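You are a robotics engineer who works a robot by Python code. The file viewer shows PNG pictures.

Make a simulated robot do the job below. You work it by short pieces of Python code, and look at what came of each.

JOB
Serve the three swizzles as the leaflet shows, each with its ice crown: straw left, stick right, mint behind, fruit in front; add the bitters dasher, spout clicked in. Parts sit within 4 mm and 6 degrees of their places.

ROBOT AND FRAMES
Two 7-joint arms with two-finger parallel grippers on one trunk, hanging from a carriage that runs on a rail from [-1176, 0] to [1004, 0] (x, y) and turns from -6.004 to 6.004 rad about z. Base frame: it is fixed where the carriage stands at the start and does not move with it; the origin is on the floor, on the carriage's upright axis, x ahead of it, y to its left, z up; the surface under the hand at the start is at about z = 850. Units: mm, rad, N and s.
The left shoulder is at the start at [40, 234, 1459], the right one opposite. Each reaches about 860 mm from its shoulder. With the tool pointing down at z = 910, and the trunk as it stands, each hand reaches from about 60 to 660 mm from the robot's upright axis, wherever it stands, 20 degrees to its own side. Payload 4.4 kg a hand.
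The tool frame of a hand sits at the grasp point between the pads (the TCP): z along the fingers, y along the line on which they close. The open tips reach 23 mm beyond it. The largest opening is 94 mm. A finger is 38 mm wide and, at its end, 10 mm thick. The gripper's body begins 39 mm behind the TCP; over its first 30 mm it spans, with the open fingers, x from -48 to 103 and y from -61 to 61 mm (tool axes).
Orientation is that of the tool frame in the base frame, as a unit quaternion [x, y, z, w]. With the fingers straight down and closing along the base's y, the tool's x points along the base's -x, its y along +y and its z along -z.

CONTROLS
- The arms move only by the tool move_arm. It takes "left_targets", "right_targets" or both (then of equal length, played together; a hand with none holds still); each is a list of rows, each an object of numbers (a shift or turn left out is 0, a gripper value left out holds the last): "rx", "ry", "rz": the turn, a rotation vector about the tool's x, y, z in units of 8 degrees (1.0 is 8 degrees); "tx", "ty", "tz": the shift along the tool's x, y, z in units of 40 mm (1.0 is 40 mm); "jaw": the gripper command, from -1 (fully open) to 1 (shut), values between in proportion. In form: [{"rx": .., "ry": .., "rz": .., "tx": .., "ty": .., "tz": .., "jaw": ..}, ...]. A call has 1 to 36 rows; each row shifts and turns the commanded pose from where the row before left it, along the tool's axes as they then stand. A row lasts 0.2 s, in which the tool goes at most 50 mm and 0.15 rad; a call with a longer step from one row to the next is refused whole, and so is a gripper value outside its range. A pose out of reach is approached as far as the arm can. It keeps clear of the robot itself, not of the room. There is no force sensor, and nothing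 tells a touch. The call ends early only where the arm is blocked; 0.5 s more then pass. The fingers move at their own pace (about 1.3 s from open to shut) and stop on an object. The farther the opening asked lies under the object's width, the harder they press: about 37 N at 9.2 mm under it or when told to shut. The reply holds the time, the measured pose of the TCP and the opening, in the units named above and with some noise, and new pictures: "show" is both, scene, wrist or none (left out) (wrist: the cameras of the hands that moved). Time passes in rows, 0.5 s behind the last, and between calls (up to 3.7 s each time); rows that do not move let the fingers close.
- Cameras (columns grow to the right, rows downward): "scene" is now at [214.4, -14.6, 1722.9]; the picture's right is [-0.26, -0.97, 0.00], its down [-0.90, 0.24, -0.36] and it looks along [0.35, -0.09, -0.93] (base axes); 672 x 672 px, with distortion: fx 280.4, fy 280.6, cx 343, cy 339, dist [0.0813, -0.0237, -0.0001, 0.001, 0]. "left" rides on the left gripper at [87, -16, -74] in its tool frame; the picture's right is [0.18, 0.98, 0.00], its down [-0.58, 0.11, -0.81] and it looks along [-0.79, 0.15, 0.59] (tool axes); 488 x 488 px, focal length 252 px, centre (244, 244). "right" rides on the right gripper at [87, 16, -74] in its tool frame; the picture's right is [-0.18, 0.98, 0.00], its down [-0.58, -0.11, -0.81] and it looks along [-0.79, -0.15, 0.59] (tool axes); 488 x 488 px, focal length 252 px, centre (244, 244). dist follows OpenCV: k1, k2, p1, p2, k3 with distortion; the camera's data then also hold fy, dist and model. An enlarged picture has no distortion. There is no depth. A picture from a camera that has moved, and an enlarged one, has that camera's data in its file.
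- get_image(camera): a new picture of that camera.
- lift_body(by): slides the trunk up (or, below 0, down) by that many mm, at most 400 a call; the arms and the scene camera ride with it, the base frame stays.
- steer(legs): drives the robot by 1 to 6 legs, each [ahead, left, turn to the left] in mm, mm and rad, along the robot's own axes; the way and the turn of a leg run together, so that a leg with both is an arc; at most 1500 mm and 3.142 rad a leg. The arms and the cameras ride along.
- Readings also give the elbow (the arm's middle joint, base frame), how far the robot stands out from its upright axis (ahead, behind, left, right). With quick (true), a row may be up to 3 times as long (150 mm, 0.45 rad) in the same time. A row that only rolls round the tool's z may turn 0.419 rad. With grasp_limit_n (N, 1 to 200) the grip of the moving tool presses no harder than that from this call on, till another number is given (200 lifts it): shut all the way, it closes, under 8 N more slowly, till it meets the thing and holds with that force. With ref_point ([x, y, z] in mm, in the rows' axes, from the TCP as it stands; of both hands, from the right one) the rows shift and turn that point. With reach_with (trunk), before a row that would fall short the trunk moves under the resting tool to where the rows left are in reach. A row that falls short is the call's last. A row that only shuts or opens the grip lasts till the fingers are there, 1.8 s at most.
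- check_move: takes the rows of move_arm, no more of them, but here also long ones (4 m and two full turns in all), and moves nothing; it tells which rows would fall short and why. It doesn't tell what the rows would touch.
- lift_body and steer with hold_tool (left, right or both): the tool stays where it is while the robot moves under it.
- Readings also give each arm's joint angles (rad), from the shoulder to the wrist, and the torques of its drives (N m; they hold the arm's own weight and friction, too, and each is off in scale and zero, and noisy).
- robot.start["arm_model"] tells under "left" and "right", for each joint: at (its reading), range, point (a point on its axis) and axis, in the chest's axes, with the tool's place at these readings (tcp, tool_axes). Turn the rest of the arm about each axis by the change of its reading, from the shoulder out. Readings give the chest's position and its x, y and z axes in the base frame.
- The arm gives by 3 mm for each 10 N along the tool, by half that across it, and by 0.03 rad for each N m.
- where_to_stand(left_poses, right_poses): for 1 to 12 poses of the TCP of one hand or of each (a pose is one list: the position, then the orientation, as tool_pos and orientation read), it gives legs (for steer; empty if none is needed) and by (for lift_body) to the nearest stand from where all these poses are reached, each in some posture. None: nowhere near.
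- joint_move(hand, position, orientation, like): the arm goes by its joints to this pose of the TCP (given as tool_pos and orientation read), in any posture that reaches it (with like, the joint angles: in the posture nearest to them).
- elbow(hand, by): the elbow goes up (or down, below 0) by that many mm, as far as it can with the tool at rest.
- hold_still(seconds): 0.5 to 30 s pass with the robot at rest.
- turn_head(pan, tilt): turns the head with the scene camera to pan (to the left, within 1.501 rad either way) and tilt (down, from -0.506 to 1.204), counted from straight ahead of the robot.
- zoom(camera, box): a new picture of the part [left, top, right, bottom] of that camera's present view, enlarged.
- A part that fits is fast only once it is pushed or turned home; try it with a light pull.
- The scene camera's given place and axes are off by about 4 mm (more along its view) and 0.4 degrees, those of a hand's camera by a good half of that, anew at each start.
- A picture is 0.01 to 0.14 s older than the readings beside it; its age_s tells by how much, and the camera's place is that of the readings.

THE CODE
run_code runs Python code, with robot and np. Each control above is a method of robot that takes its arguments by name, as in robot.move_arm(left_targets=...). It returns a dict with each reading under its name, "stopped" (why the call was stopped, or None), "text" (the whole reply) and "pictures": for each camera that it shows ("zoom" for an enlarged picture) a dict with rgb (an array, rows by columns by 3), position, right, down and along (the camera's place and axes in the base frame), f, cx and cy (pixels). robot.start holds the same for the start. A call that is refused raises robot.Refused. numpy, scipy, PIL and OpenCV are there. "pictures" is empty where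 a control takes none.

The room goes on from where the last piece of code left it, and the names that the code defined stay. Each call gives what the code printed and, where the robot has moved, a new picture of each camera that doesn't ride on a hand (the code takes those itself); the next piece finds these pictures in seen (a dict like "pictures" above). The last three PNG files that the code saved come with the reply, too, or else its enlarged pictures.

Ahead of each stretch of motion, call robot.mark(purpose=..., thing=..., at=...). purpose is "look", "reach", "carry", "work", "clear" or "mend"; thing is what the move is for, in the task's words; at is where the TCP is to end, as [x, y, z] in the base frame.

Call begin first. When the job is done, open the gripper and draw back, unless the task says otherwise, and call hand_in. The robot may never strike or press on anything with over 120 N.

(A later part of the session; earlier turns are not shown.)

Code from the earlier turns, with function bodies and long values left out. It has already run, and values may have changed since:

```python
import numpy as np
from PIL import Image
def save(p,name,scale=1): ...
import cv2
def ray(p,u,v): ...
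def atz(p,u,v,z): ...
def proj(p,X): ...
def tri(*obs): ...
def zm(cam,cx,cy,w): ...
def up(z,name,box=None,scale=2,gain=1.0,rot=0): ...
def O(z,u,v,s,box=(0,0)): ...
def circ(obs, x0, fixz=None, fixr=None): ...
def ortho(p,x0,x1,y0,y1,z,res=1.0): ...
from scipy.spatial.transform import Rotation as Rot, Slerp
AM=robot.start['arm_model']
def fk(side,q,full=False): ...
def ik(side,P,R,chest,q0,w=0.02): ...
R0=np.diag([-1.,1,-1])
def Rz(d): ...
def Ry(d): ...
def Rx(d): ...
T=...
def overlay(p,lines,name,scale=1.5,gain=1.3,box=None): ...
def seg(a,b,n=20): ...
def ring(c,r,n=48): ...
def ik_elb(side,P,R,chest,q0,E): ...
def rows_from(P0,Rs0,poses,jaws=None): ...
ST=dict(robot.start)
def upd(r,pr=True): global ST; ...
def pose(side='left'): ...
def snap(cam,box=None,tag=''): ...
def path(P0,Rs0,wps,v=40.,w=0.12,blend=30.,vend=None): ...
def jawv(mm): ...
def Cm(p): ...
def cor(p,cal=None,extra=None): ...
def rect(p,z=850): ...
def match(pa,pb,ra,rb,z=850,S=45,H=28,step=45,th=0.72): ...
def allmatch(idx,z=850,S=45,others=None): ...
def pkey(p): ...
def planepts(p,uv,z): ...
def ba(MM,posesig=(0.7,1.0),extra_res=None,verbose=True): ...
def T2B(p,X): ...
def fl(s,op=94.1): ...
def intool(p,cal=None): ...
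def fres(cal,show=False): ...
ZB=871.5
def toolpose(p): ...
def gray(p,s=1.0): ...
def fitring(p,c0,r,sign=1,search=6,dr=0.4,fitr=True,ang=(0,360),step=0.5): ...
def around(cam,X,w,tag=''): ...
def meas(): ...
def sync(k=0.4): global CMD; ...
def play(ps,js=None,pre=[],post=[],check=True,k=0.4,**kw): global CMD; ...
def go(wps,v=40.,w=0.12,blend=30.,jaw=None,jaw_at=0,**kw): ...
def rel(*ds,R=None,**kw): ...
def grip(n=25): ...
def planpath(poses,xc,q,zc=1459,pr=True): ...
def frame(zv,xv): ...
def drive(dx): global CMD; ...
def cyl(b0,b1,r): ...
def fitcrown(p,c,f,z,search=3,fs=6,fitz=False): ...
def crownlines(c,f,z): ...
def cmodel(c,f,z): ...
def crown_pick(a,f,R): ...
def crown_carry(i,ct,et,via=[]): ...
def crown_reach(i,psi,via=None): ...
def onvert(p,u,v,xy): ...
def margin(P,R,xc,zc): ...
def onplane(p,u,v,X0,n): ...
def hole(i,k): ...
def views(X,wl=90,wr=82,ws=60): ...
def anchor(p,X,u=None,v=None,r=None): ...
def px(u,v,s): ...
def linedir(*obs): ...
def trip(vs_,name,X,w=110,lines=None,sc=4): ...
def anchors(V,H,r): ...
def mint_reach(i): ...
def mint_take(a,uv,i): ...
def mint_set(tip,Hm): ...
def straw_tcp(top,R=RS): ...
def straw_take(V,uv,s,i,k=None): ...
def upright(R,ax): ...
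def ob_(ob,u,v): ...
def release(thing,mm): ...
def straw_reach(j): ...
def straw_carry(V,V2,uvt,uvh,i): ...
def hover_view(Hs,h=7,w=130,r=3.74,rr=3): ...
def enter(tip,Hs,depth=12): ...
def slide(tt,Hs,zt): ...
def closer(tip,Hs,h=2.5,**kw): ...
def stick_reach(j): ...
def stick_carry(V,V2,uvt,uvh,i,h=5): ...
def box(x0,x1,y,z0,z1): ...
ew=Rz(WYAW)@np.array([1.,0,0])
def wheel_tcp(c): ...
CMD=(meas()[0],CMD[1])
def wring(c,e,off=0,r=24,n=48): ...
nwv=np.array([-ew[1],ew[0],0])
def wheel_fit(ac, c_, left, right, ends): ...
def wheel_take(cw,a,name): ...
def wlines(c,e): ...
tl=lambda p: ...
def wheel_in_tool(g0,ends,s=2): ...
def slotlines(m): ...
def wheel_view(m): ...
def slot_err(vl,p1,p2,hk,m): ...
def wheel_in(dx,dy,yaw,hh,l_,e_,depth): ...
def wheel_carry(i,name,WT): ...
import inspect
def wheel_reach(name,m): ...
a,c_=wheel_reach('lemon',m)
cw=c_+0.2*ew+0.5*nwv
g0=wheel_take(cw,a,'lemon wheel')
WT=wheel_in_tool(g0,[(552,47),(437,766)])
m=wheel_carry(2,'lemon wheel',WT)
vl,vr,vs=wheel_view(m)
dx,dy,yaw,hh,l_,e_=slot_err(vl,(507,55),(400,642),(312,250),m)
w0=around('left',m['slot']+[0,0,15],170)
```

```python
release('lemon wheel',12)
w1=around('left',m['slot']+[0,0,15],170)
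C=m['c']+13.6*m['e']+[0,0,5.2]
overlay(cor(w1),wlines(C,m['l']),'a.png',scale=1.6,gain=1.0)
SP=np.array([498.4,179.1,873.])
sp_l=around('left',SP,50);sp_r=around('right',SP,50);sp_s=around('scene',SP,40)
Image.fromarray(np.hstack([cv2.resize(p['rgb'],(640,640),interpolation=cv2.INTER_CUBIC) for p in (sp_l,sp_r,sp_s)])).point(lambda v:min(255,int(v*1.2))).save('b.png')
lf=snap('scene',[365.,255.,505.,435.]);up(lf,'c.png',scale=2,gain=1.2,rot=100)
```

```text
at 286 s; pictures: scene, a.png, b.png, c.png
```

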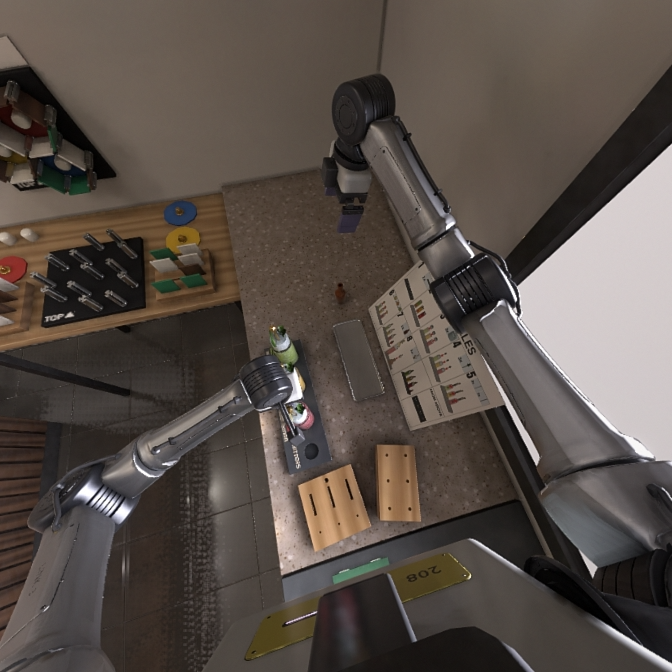

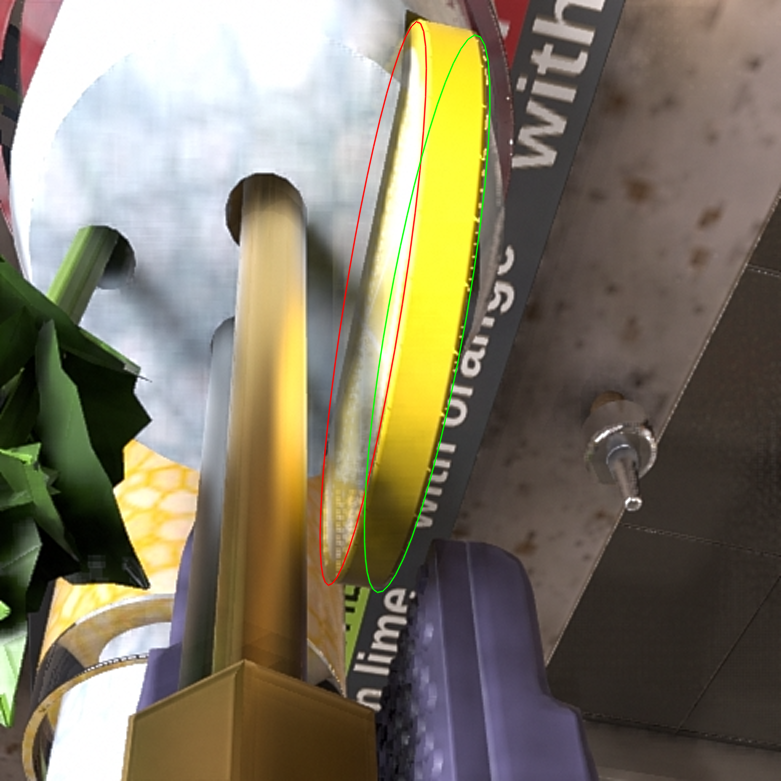

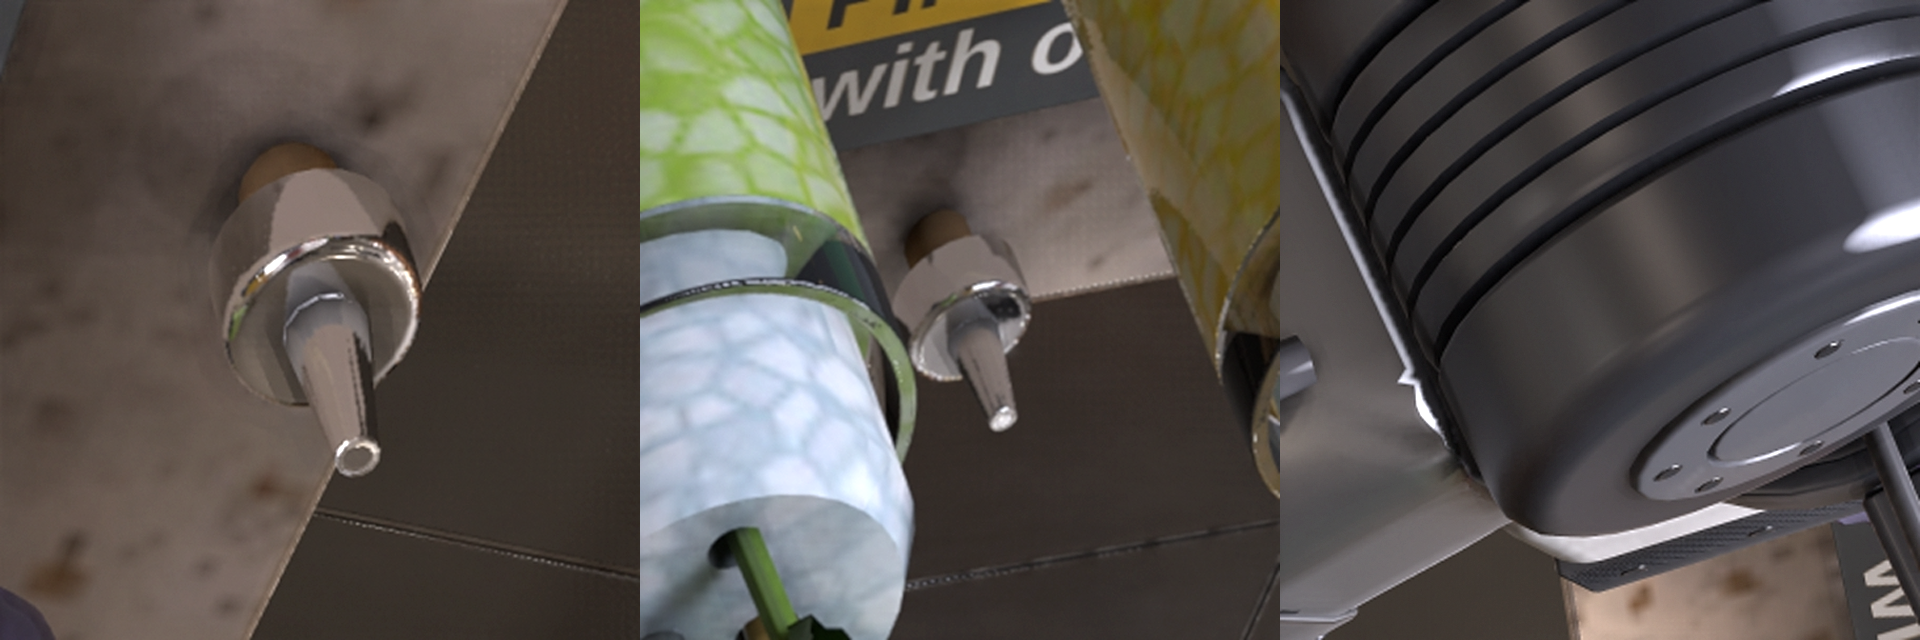

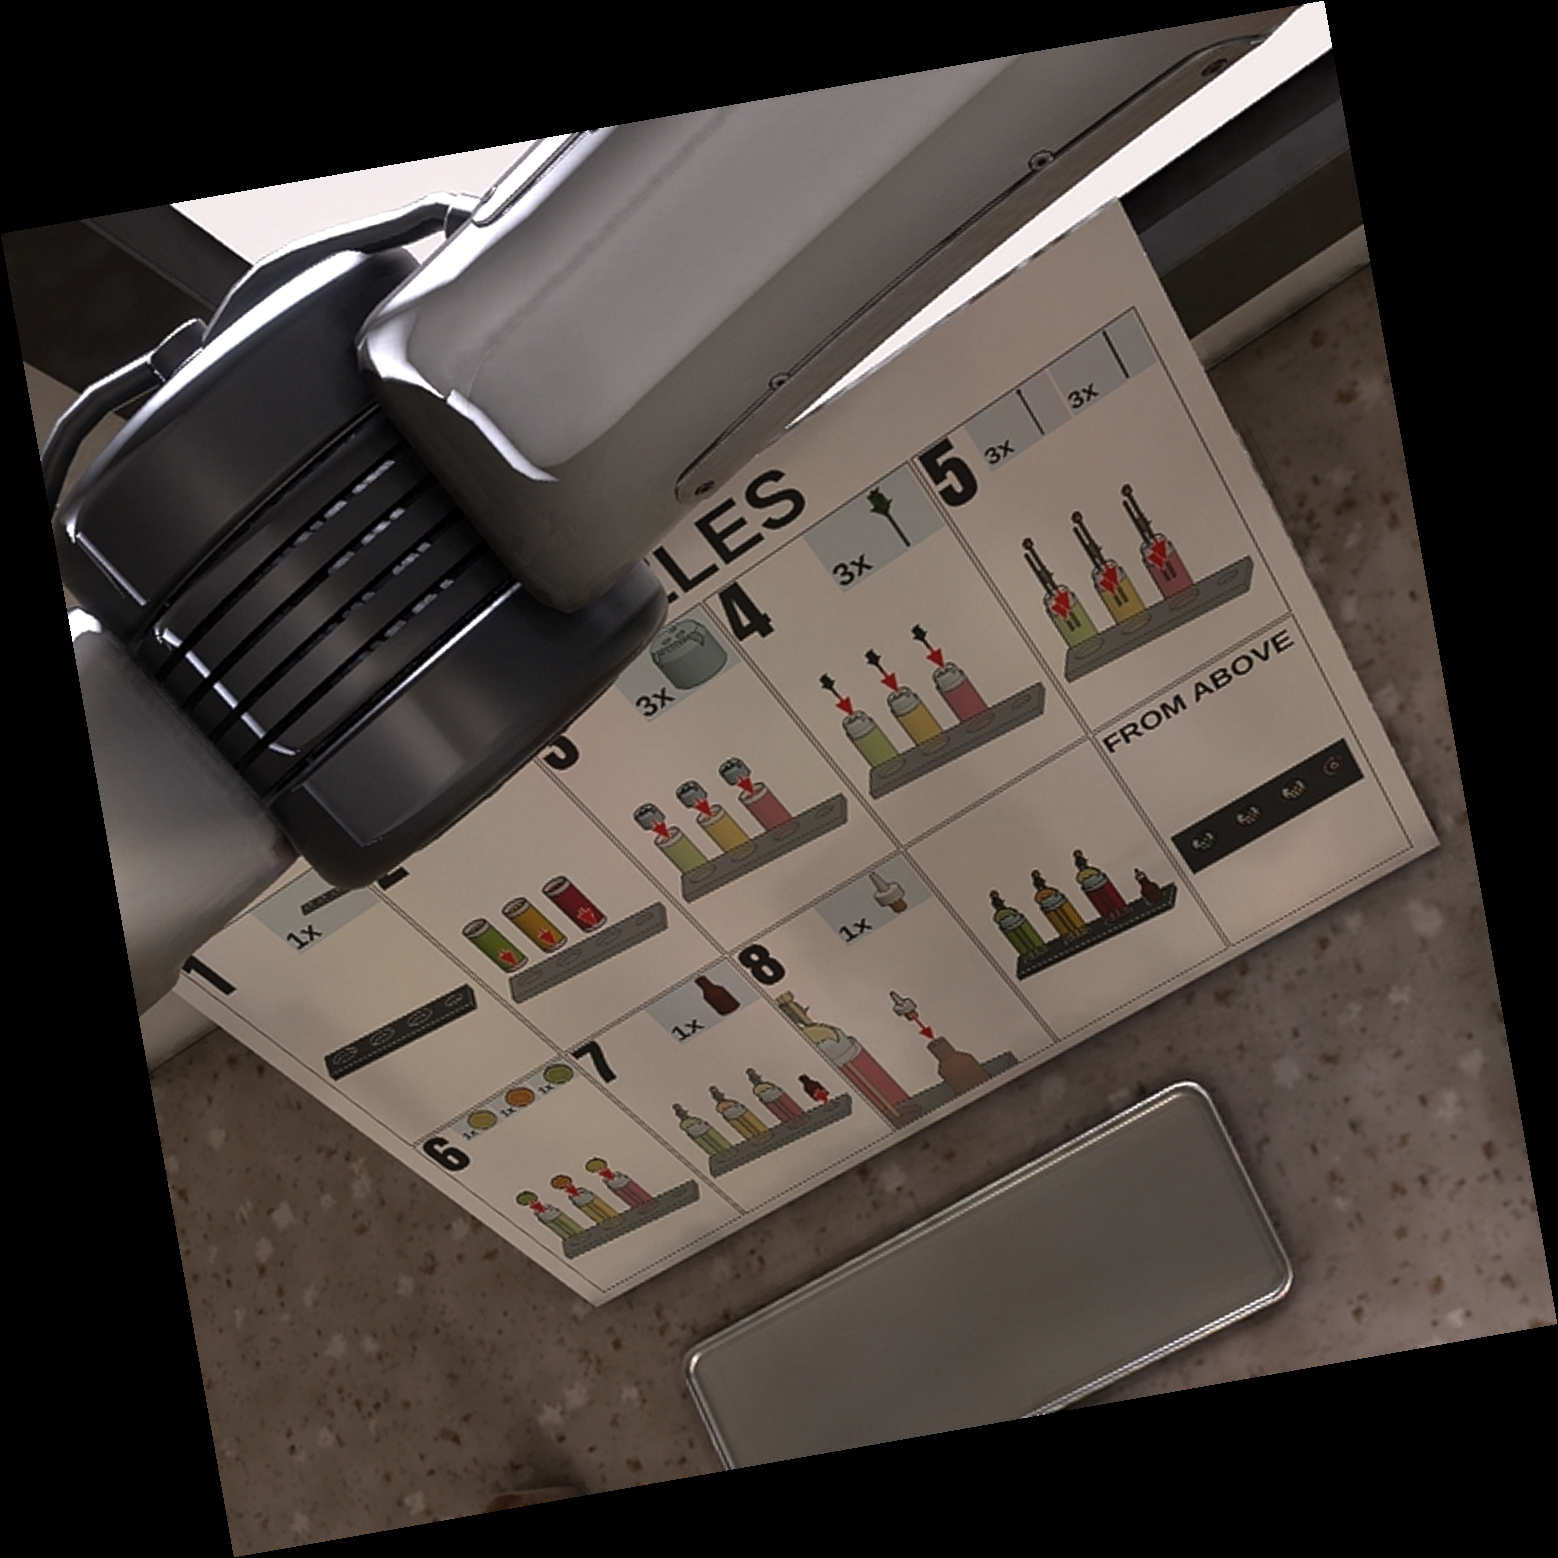

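```python
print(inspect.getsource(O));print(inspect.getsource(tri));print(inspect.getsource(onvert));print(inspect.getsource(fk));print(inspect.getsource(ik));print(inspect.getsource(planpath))
s=640/488
T=tri([O(cor(sp_l),357,457,s),O(cor(sp_r),363,417,s)]);print(T)
T2=tri([O(cor(sp_l),322,322,s),O(cor(sp_r),330,331,s)]);print(T2)
bt=around('scene',np.array([766.1,-140.2,900]),40)
wl=around('scene',np.array([296,67,871.5]),40)
l2=snap('scene',[385.,370.,435.,425.])
Image.fromarray(np.hstack([bt['rgb'],wl['rgb']])).point(lambda v:min(255,int(v*1.4))).save('a.png')
up(l2,'c.png',scale=1.5,gain=1.3,rot=75)
```

```text
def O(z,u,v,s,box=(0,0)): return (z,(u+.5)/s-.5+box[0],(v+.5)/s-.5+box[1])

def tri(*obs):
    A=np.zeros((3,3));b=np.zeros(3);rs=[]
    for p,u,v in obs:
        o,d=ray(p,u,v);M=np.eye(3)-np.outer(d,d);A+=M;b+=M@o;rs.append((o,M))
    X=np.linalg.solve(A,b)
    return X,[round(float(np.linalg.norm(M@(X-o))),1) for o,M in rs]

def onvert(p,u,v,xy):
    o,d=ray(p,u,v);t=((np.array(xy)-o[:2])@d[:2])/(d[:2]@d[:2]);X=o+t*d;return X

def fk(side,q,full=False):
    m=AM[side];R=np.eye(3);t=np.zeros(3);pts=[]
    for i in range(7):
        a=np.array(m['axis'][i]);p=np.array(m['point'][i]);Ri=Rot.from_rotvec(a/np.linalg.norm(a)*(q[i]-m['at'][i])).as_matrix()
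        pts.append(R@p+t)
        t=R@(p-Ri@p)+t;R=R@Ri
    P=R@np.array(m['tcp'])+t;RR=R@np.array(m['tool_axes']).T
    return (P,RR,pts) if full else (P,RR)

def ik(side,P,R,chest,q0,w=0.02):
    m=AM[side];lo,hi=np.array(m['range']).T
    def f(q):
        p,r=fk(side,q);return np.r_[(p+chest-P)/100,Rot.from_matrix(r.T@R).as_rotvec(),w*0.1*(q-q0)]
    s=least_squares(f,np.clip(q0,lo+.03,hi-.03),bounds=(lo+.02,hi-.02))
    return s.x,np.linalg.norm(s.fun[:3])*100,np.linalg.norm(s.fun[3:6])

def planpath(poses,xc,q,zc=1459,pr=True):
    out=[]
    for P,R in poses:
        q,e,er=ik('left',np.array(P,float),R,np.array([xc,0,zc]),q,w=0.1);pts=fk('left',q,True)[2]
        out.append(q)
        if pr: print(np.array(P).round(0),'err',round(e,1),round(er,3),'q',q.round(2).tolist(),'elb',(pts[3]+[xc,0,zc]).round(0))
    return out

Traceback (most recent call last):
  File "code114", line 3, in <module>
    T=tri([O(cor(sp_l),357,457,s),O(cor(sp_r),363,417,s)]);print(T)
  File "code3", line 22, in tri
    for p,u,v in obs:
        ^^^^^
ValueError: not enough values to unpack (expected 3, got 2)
at 286 s; pictures: none, as the robot has not moved
```

```python
s=640/488
T=tri(O(cor(sp_l),357,457,s),O(cor(sp_r),363,417,s));print(T)
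T2=tri(O(cor(sp_l),322,322,s),O(cor(sp_r),330,331,s));print(T2)
bt=around('scene',np.array([766.1,-140.2,900]),40)
wl=around('scene',np.array([296,67,871.5]),40)
l2=snap('scene',[385.,370.,435.,425.])
Image.fromarray(np.hstack([bt['rgb'],wl['rgb']])).point(lambda v:min(255,int(v*1.4))).save('a.png')
up(l2,'c.png',scale=1.5,gain=1.3,rot=75)
def spl(c,z0=850.6,zc0=862,zc1=874,zt=896,rk=6,rc=10.5):
    return [ring([*c,z0],rk),ring([*c,zc0],rc),ring([*c,zc1],rc),ring([*c,zt],2)]
c=T[0][:2]
Image.fromarray(np.hstack([overlay(cor(p),spl(c,zc1=T2[0][2],zt=T[0][2]),None,scale=1.6,gain=1.2) for p in (sp_l,sp_r)])).save('b.png')
```

```text
(array([497.6, 179.5, 894.9]), [0.1, 0.1])
(array([497.6, 179.5, 874. ]), [0.3, 0.3])
at 286 s; pictures: a.png, c.png, b.png
```

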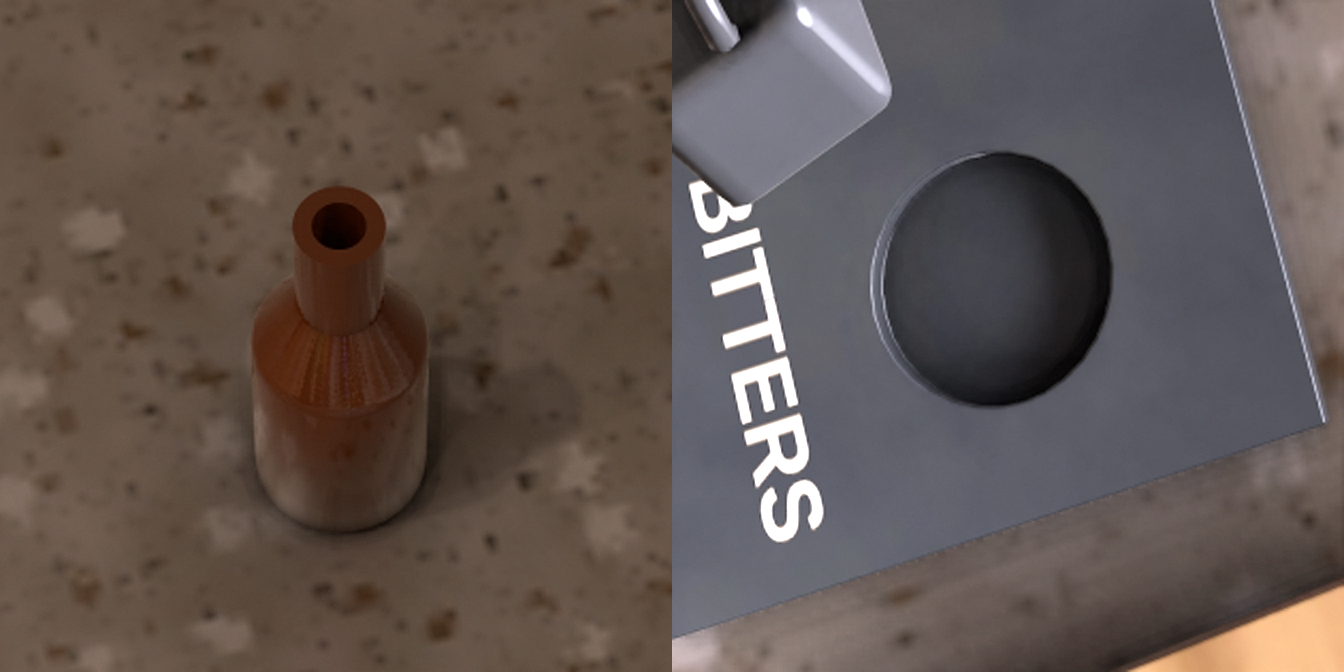

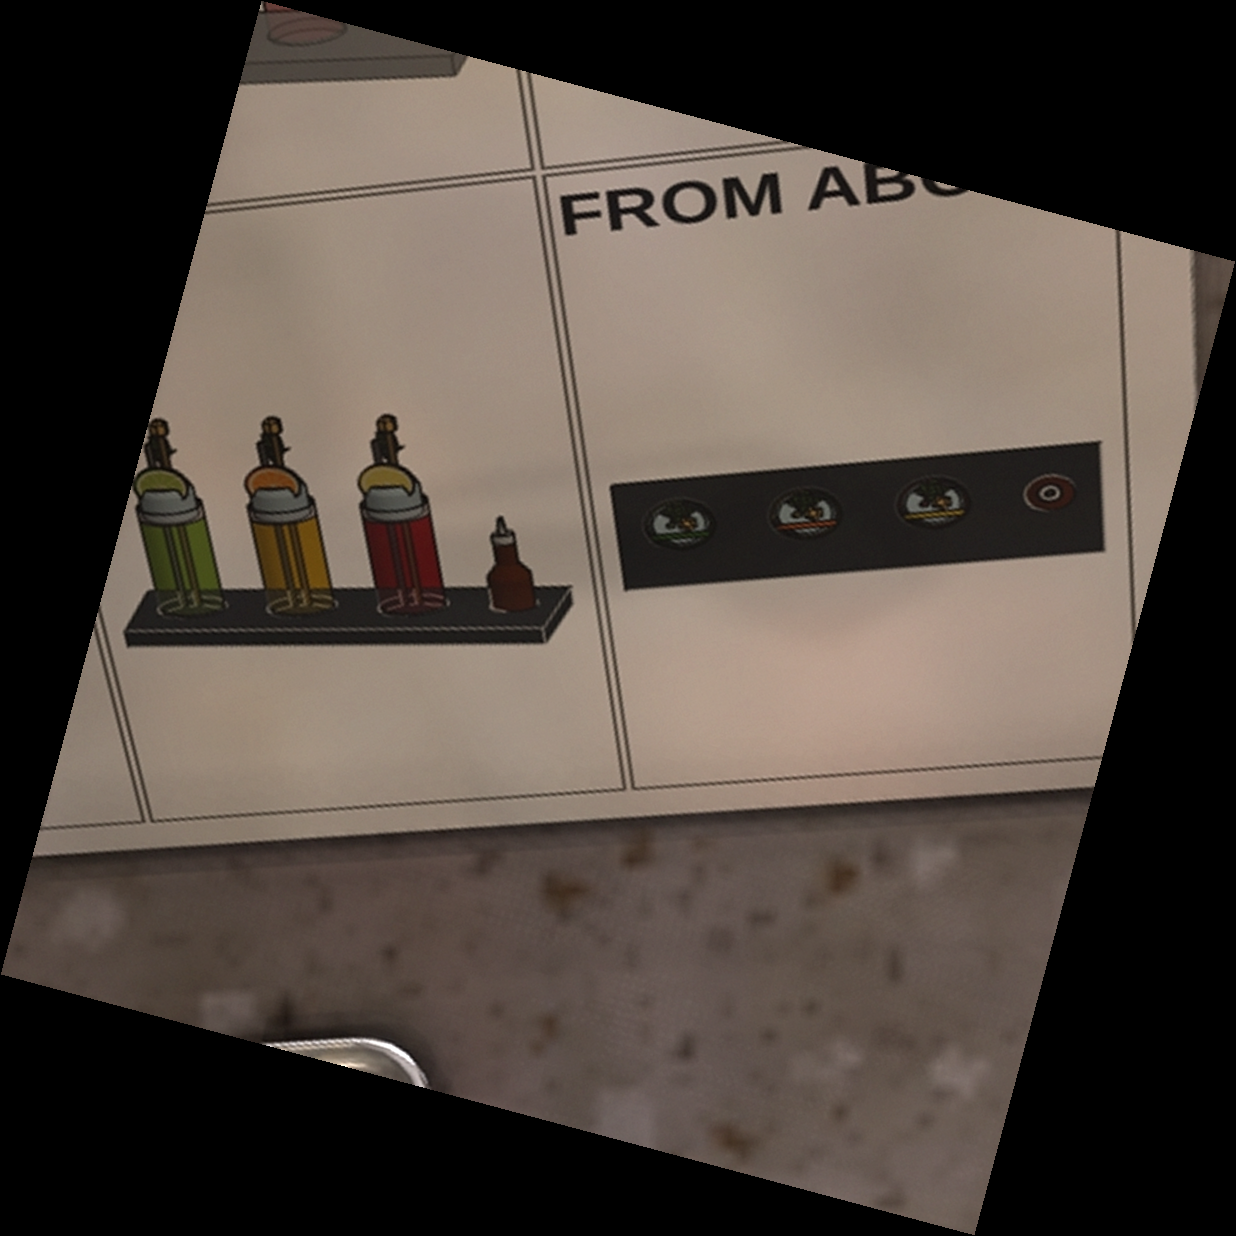

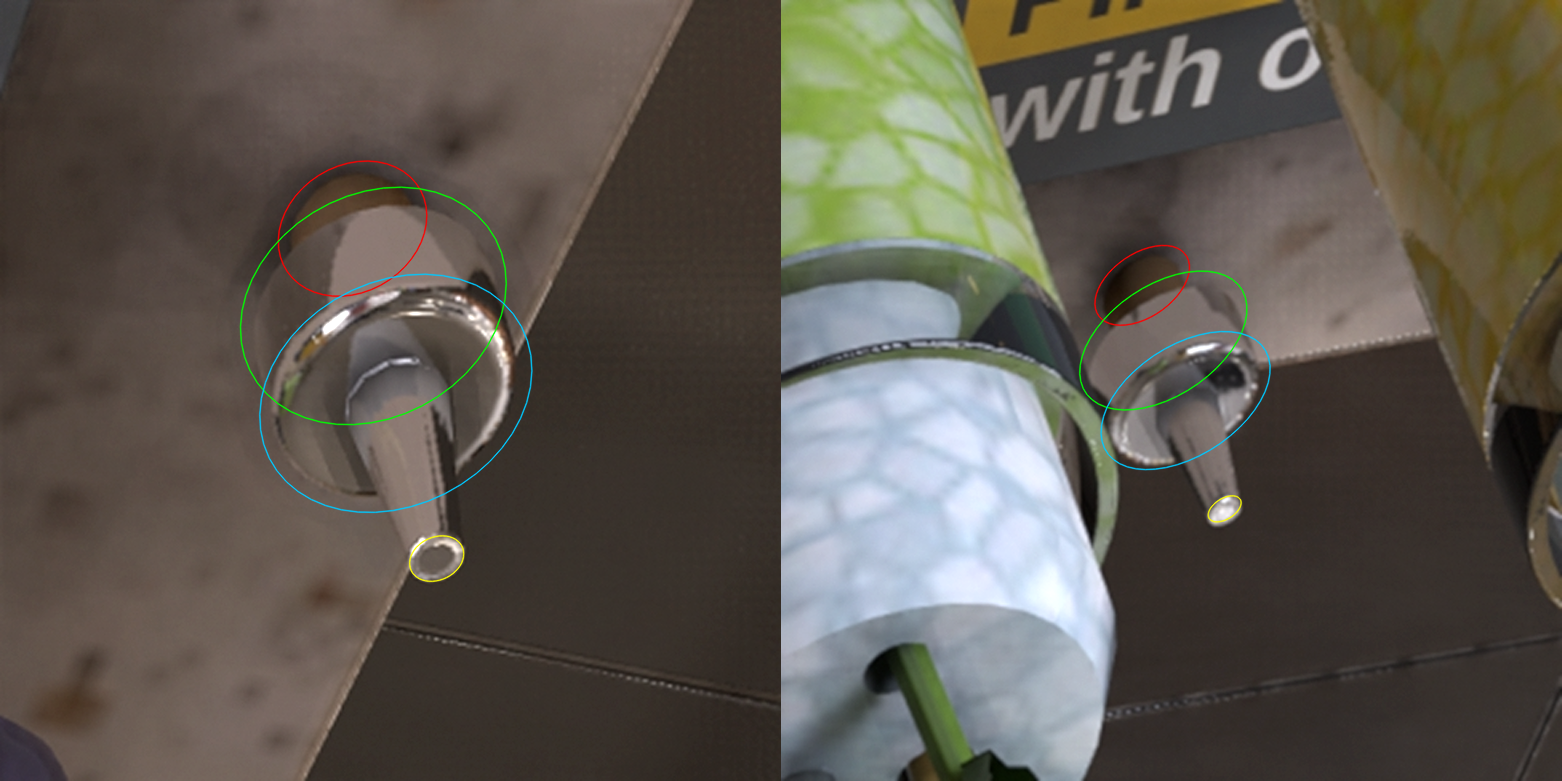

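```python
q=cor(wl)
W4,r4,sc=fitring(q,np.array([296,67,ZB]),21,sign=1,search=4,dr=.5);print(W4,r4,sc)
pts=[(871,285),(1000,151),(1113,265),(995,408),(905,190),(1085,185),(1080,370),(905,370)]
print(circ([(q,u-672,v) for u,v in pts],[296,67,ZB,21],fixz=ZB))
b=cor(bt)
Bt=atz(b,339,226,943.9);print('top',Bt)
def botl(c,z0,H=93.3,rb=19,hs=50,hn=69,rn=9.5,ri=5.5):
    return [ring([*c,z0],rb),ring([*c,z0+hs],rb),ring([*c,z0+hn],rn),ring([*c,z0+H],rn),ring([*c,z0+H],ri)]
Image.fromarray(np.hstack([overlay(b,botl(Bt[:2],850.6),None,scale=1.3,gain=1.6),overlay(q,[ring(W4,r4),ring(W4-[0,0,11.5],r4)],None,scale=1.3,gain=1.4)])).save('a.png')
print(ST.keys()); print(ST['left_joints'] if 'left_joints' in ST else None, ST['left_elbow'], ST['chest position'], ST['stands out'])
```

```text
[300.2  63.6 871.5] 21.0 0.04
(array([305.5,  66.9, 871.5,  21.4]), 0.51)
top [ 765.7 -141.6  943.9]
dict_keys(['stopped', 'text', 'clock', 'left_tool_pos', 'left_orientation', 'left_opening', 'left_joint angles', 'left_joint torques', 'left_elbow', 'right_tool_pos', 'right_orientation', 'right_opening', 'right_joint angles', 'right_joint torques', 'right_elbow', "left joints allow a turn about the tool's z of", 'trunk travel left (down, up)', 'robot x, y, heading', 'stands out', 'chest position', 'chest axes', 'head pan, tilt'])
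None [318.5, 391.3, 1196.9] [61.6, -1.2, 1460.5] [741.0, 94.0, 463.0, 354.0]
at 286 s; pictures: a.png
```

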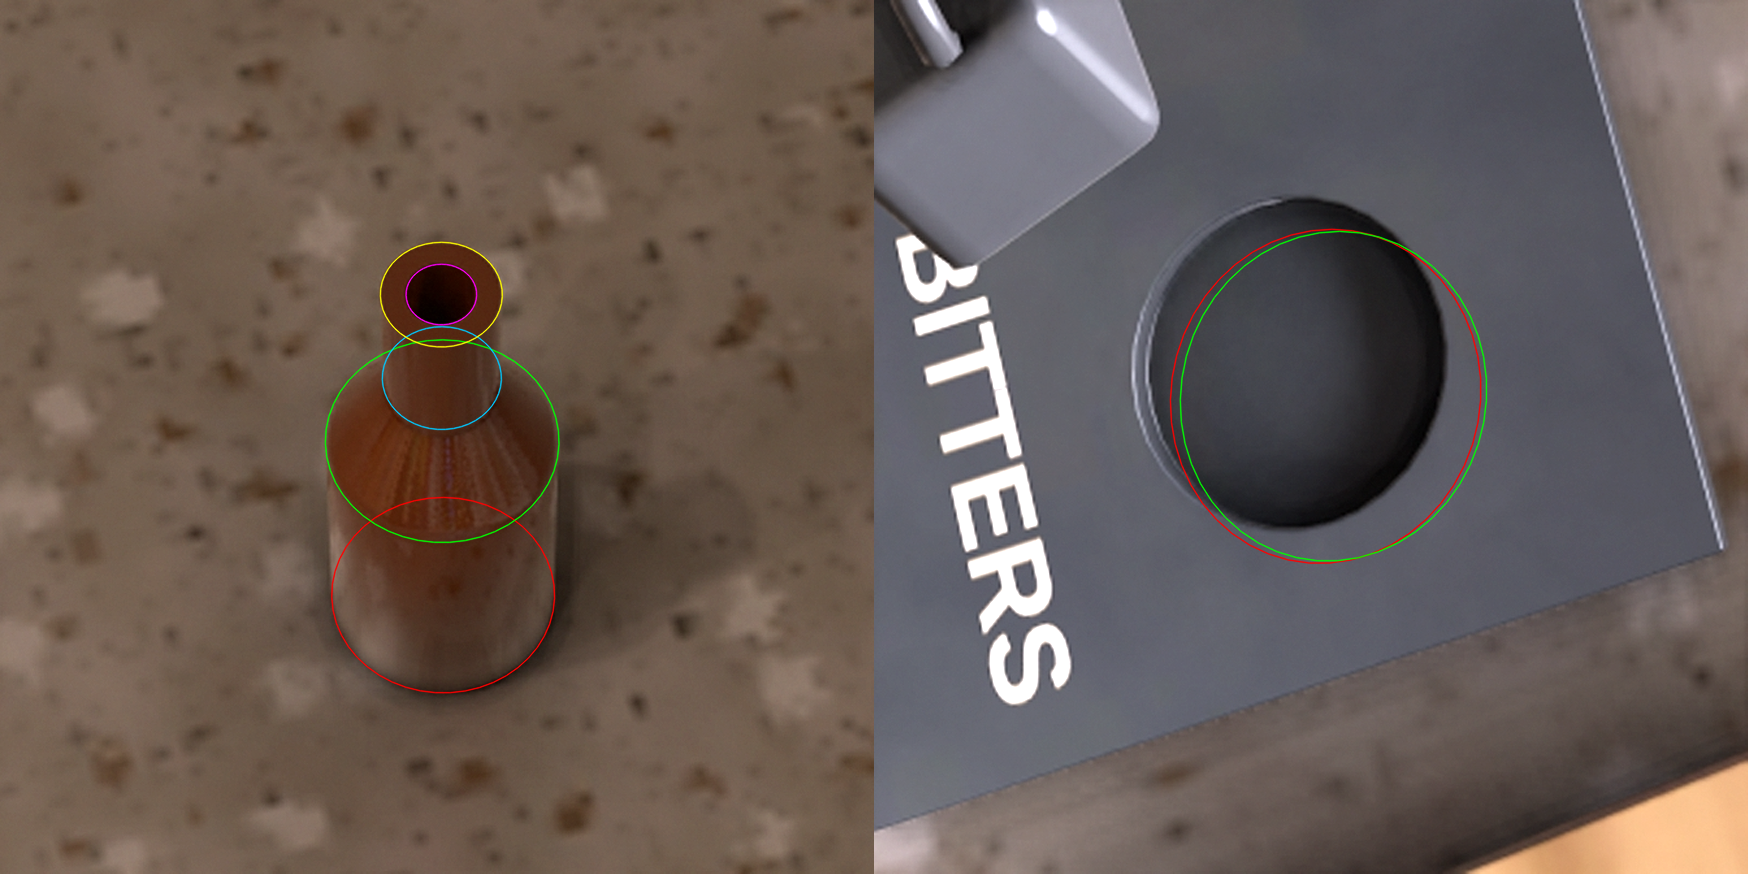

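```python
W4=np.array([305.5,66.9,ZB]);BOT=np.array([765.9,-141.0,943.9])
q0=np.array(ST['left_joint angles']);print(q0, AM['left']['range'])
P,R,pts=fk('left',q0,True);print([ (p+ST['chest position']).round(0).tolist() for p in pts],P+ST['chest position'])
P,R,pts=fk('right',np.array(ST['right_joint angles']),True);print([ (p+ST['chest position']).round(0).tolist() for p in pts],P+ST['chest position'])
for xc in (300,340,380):
    print('xc',xc)
    qq=planpath([((425,85,1160),R0)],60,q0,pr=False)[-1]
    x1=425+xc-60
    planpath([((x1,85,1160),R0),((740,-20,1120),R0),((766,-120,1030),R0),((766,-141,985),R0),((766,-141,944),R0)],xc,qq)
print(robot.where_to_stand(left_poses=[[766,-141,944,*Rot.from_matrix(R0).as_quat()]])['text'])
```

```text
[ 0.7  0.5 -1.2  2.   0.8 -1.8  1.3] [[-1.15192, 2.96706], [-0.40143, 2.56563], [-2.56563, 2.56563], [0.03491, 2.51327], [-2.86234, 2.86234], [-2.00713, 2.00713], [-3.00197, 3.00197]]
[[102.0, 160.0, 1460.0], [102.0, 233.0, 1460.0], [161.0, 287.0, 1382.0], [319.0, 388.0, 1196.0], [369.0, 292.0, 1195.0], [426.0, 82.0, 1239.0], [426.0, 82.0, 1184.0]] [ 426.4   82.8 1076.5]
[[102.0, -163.0, 1460.0], [102.0, -236.0, 1460.0], [203.0, -253.0, 1416.0], [453.0, -278.0, 1334.0], [557.0, -254.0, 1355.0], [741.0, -176.0, 1449.0], [741.0, -164.0, 1395.0]] [ 741.4 -141.5 1290.9]
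xc 300
[ 665   85 1160] err 0.0 0.0 q [0.76, 0.49, -1.11, 2.18, 0.97, -1.94, 1.4] elb [ 587.  386. 1220.]
[ 740  -20 1120] err 0.0 0.0 q [0.85, 0.2, -1.19, 1.72, 0.88, -1.82, 1.29] elb [ 627.  281. 1221.]
[ 766 -120 1030] err 0.0 0.0 q [0.83, -0.09, -1.29, 1.19, 0.77, -1.57, 1.17] elb [ 620.  172. 1216.]
[ 766 -141  985] err 0.0 0.0 q [0.8, -0.18, -1.32, 0.98, 0.74, -1.44, 1.12] elb [ 607.  137. 1213.]
[ 766 -141  944] err 0.0 0.0 q [0.78, -0.23, -1.34, 0.81, 0.72, -1.32, 1.06] elb [ 595.  118. 1209.]
xc 340
[ 705   85 1160] err 0.0 0.0 q [0.76, 0.49, -1.11, 2.18, 0.97, -1.94, 1.4] elb [ 627.  386. 1220.]
[ 740  -20 1120] err 0.0 0.0 q [0.8, 0.22, -1.21, 1.84, 0.86, -1.86, 1.37] elb [ 654.  287. 1208.]
[ 766 -120 1030] err 0.0 0.0 q [0.78, -0.05, -1.32, 1.34, 0.74, -1.62, 1.27] elb [ 648.  185. 1200.]
[ 766 -141  985] err 0.0 0.0 q [0.75, -0.13, -1.35, 1.15, 0.7, -1.49, 1.22] elb [ 636.  155. 1195.]
[ 766 -141  944] err 0.0 0.0 q [0.72, -0.17, -1.37, 1.01, 0.69, -1.39, 1.17] elb [ 625.  142. 1189.]
xc 380
[ 745   85 1160] err 0.0 0.0 q [0.76, 0.49, -1.11, 2.18, 0.97, -1.94, 1.4] elb [ 667.  386. 1220.]
[ 740  -20 1120] err 0.0 0.0 q [0.75, 0.23, -1.24, 1.95, 0.83, -1.91, 1.46] elb [ 682.  290. 1195.]
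[ 766 -120 1030] err 0.0 0.0 q [0.73, -0.03, -1.35, 1.47, 0.71, -1.66, 1.35] elb [ 676.  194. 1186.]
[ 766 -141  985] err 0.0 0.0 q [0.7, -0.1, -1.38, 1.29, 0.67, -1.54, 1.31] elb [ 664.  168. 1181.]
[ 766 -141  944] err 0.0 0.0 q [0.67, -0.12, -1.41, 1.16, 0.65, -1.44, 1.27] elb [ 653.  158. 1174.]
legs: [[377.6, -0.8, 0.0]]
by: -100.0
at 286 s; pictures: scene
```

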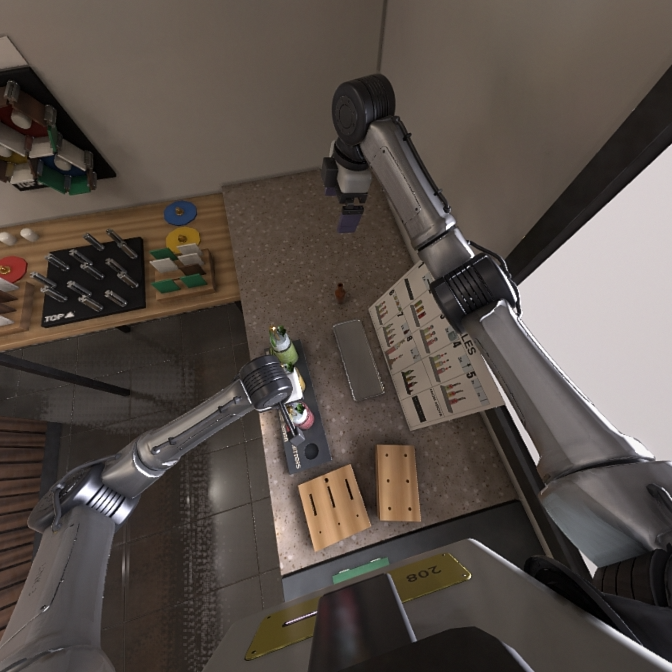

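```python
qq=planpath([((426,85,1165),R0),((366,-100,1160),R0)],61,q0)[-1]
planpath([((766,-100,1160),R0),((766,-141,1060),R0),((766,-141,985),R0),((766,-141,944),R0)],461,qq)
P,R=CMD
RB=Rz(2)@R0
robot.mark(purpose='clear',thing='lemon wheel',at=[426,85,1165])
go([(P+[1.5,0,45],R),(P+[1.5,0,95],R),((366,-100,1165),RB)],v=42,blend=25,jaw=44,jaw_at=4)
print(ST['left_elbow'])
```

```text
[ 426   85 1165] err 0.0 0.0 q [0.77, 0.49, -1.1, 2.18, 0.98, -1.95, 1.41] elb [ 350.  385. 1221.]
[ 366 -100 1160] err 0.0 0.0 q [0.82, 0.01, -1.33, 1.94, 0.89, -1.99, 1.69] elb [ 380.  206. 1208.]
[ 766 -100 1160] err 0.0 0.0 q [0.82, 0.01, -1.33, 1.94, 0.89, -1.99, 1.69] elb [ 780.  206. 1208.]
[ 766 -141 1060] err 0.0 0.0 q [0.74, -0.05, -1.47, 1.67, 0.74, -1.75, 1.6] elb [ 754.  184. 1186.]
[ 766 -141  985] err 0.0 0.0 q [0.68, -0.05, -1.54, 1.5, 0.67, -1.58, 1.53] elb [ 735.  184. 1169.]
[ 766 -141  944] err 0.0 0.0 q [0.64, -0.07, -1.57, 1.39, 0.64, -1.48, 1.5] elb [ 723.  179. 1161.]
t 287.7 rows 9 stop None TCP [365.6, -100.9, 1165.1] open 43.9 err [-0.1 -0.6  0.1] [-0.16, -0.21, 0.05] chest z 1461.2 Relb [453.0, -275.3, 1330.6]
[436.6, 217.9, 1288.7]
at 288 s; pictures: scene
```

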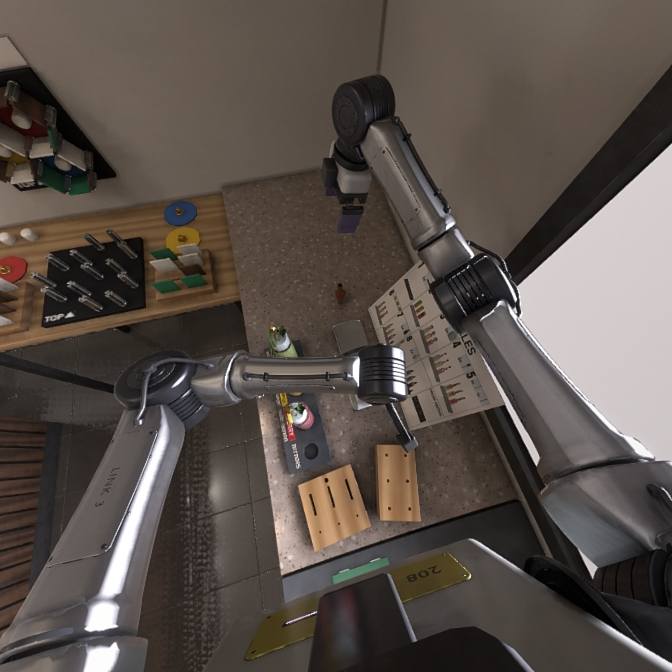

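```python
robot.mark(purpose='reach',thing='bitters bottle',at=[766,-141,946])
drive(400)
b1=around('left',BOT-[0,0,30],120)
q=cor(b1)
overlay(q,botl(BOT[:2],850.6,hs=53),'a.png',scale=1.6,gain=1.4)
print(ST['left_elbow'],CMD[0])
```

```text
t 290.0 stopped None | L [762.4, -99.1, 1165.1] [-0.018, 1.0, -0.003, 0.001] open 43.9 | chest [458.2, 0.4, 1459.4] | Relb [847.8, -274.8, 1336.2] Lelb [829.0, 219.7, 1287.6]
xc [458.2, 0.4, 1459.4] [742.0, 94.0, 298.0, 354.0]
[829.0, 219.7, 1287.6] [ 763.4  -99.8 1165.2]
at 290 s; pictures: scene, a.png
```

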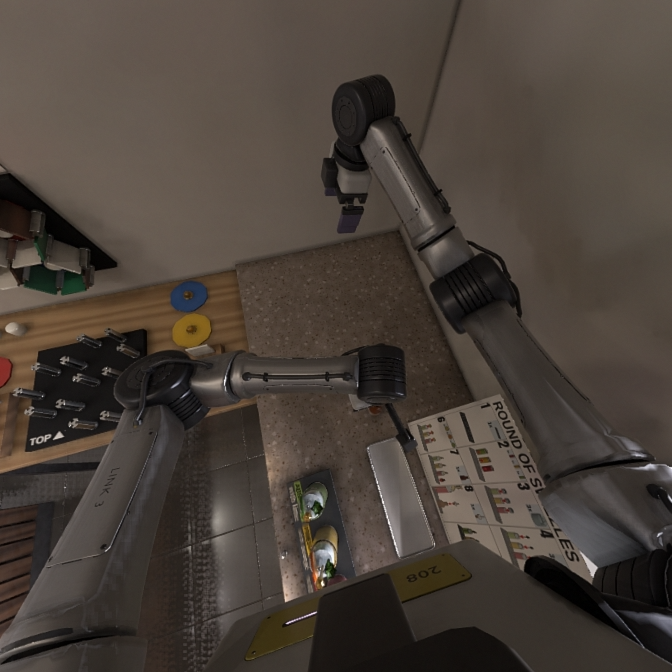

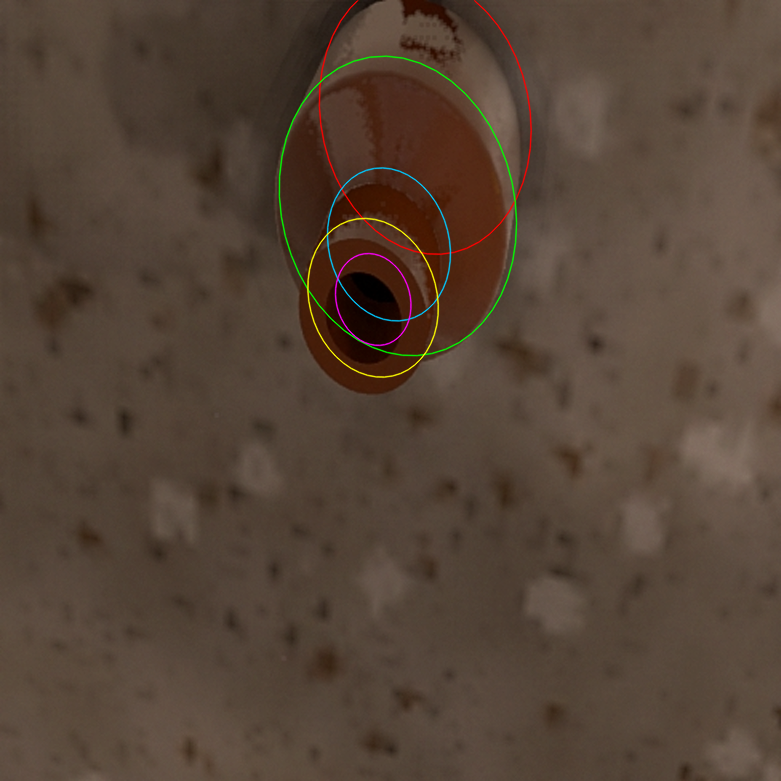

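```python
B1=atz(*O(q,364,316,1.6),943.9);print(B1)
Bh=(B1*.6+BOT*.4)
go([(Bh+[0,4,110],RB),(Bh+[0,0,42],RB)],v=42,blend=25)
b2=around('left',Bh-[0,0,30],190);q=cor(b2)
overlay(q,botl(Bh[:2],850.6,hs=53),'a.png',scale=2,gain=1.5)
print(ST['left_elbow'])
```

```text
[ 768.2 -142.1  943.9]
t 291.8 rows 7 stop None TCP [765.7, -142.7, 986.6] open 43.9 err [-1.3 -0.7  0.9] [-0.34, -0.14, 0.11] chest z 1460.9 Relb [849.6, -274.5, 1334.8]
[776.5, 178.9, 1218.7]
at 292 s; pictures: scene, a.png
```

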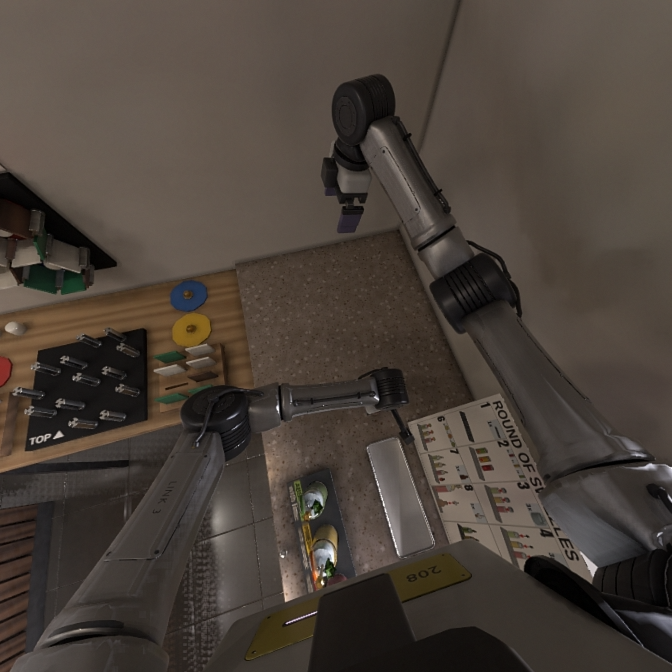

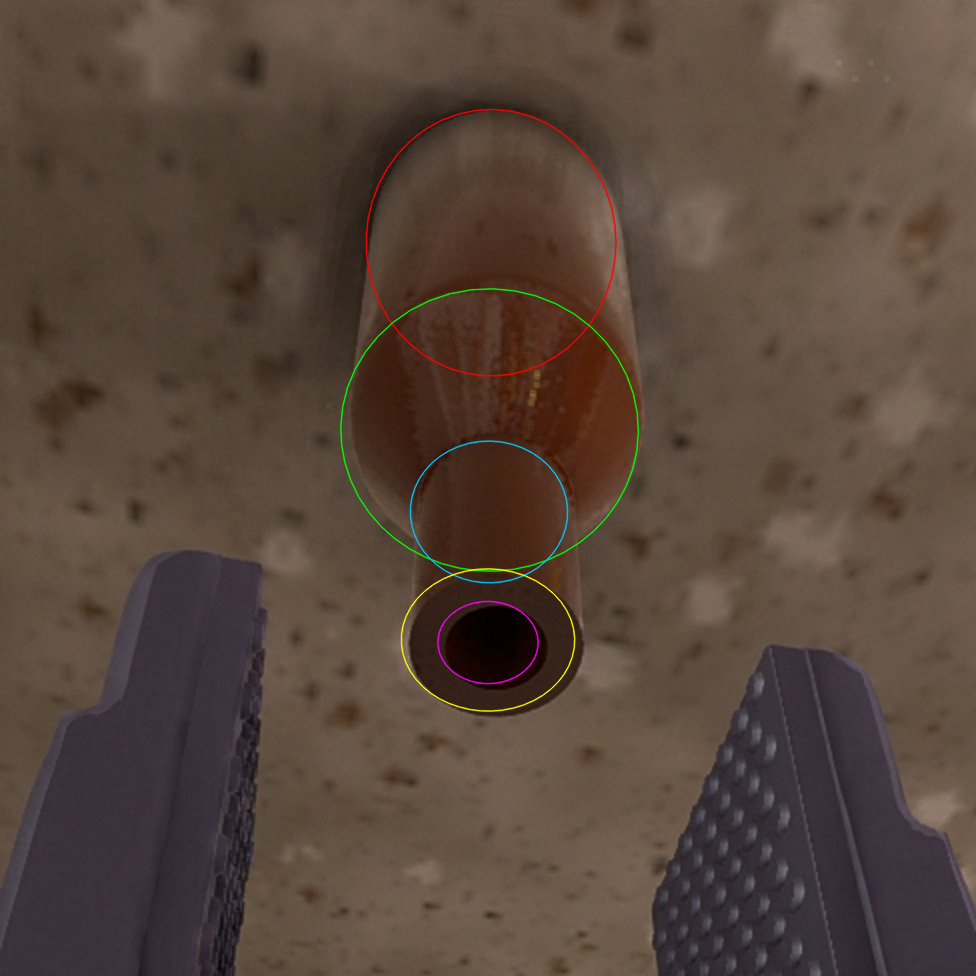

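```python
base=Bh+0;base[2]=850.6
uv=(proj(q,base)[0]+.5)*2-.5
Bb=atz(*O(q,uv[0]+6,uv[1],2),850.6);Bt=onvert(*O(q,496,646,2),Bb[:2]);print(Bb,Bt)
Pa,_=toolpose(b2);tgt=np.array([(Bb[0]+Bt[0])/2,Bt[1],946.5])
d=tgt-Pa;d[2]+=(Pa[2]-CMD[0][2])*.6;print(d)
rel((d[0],d[1],-10),d,v=15,blend=4);grip(25)
g0=around('left',CMD[0]-[0,0,40],220);q=cor(g0)
overlay(q,botl(tgt[:2],850.6,hs=52,H=94),'a.png',scale=2,gain=1.5)
print(toolpose(g0)[0],meas()[0],CMD[0])
```

```text
[ 767.  -140.8  850.6] [ 767.  -140.7  944.4]
[  0.8   1.3 -40. ]
t 293.0 rows 5 stop None TCP [767.2, -140.5, 944.2] open 43.9 err [ 0.   0.1 -1.6] [-0.21, -0.2, 0.08] chest z 1461.2 Relb [848.2, -276.2, 1336.6]
grip: opening 18.0
[ 766.8 -140.4  945.8] [ 767.2 -140.6  945.3] [ 767.6 -140.6  945.6]
at 295 s; pictures: scene, a.png
```

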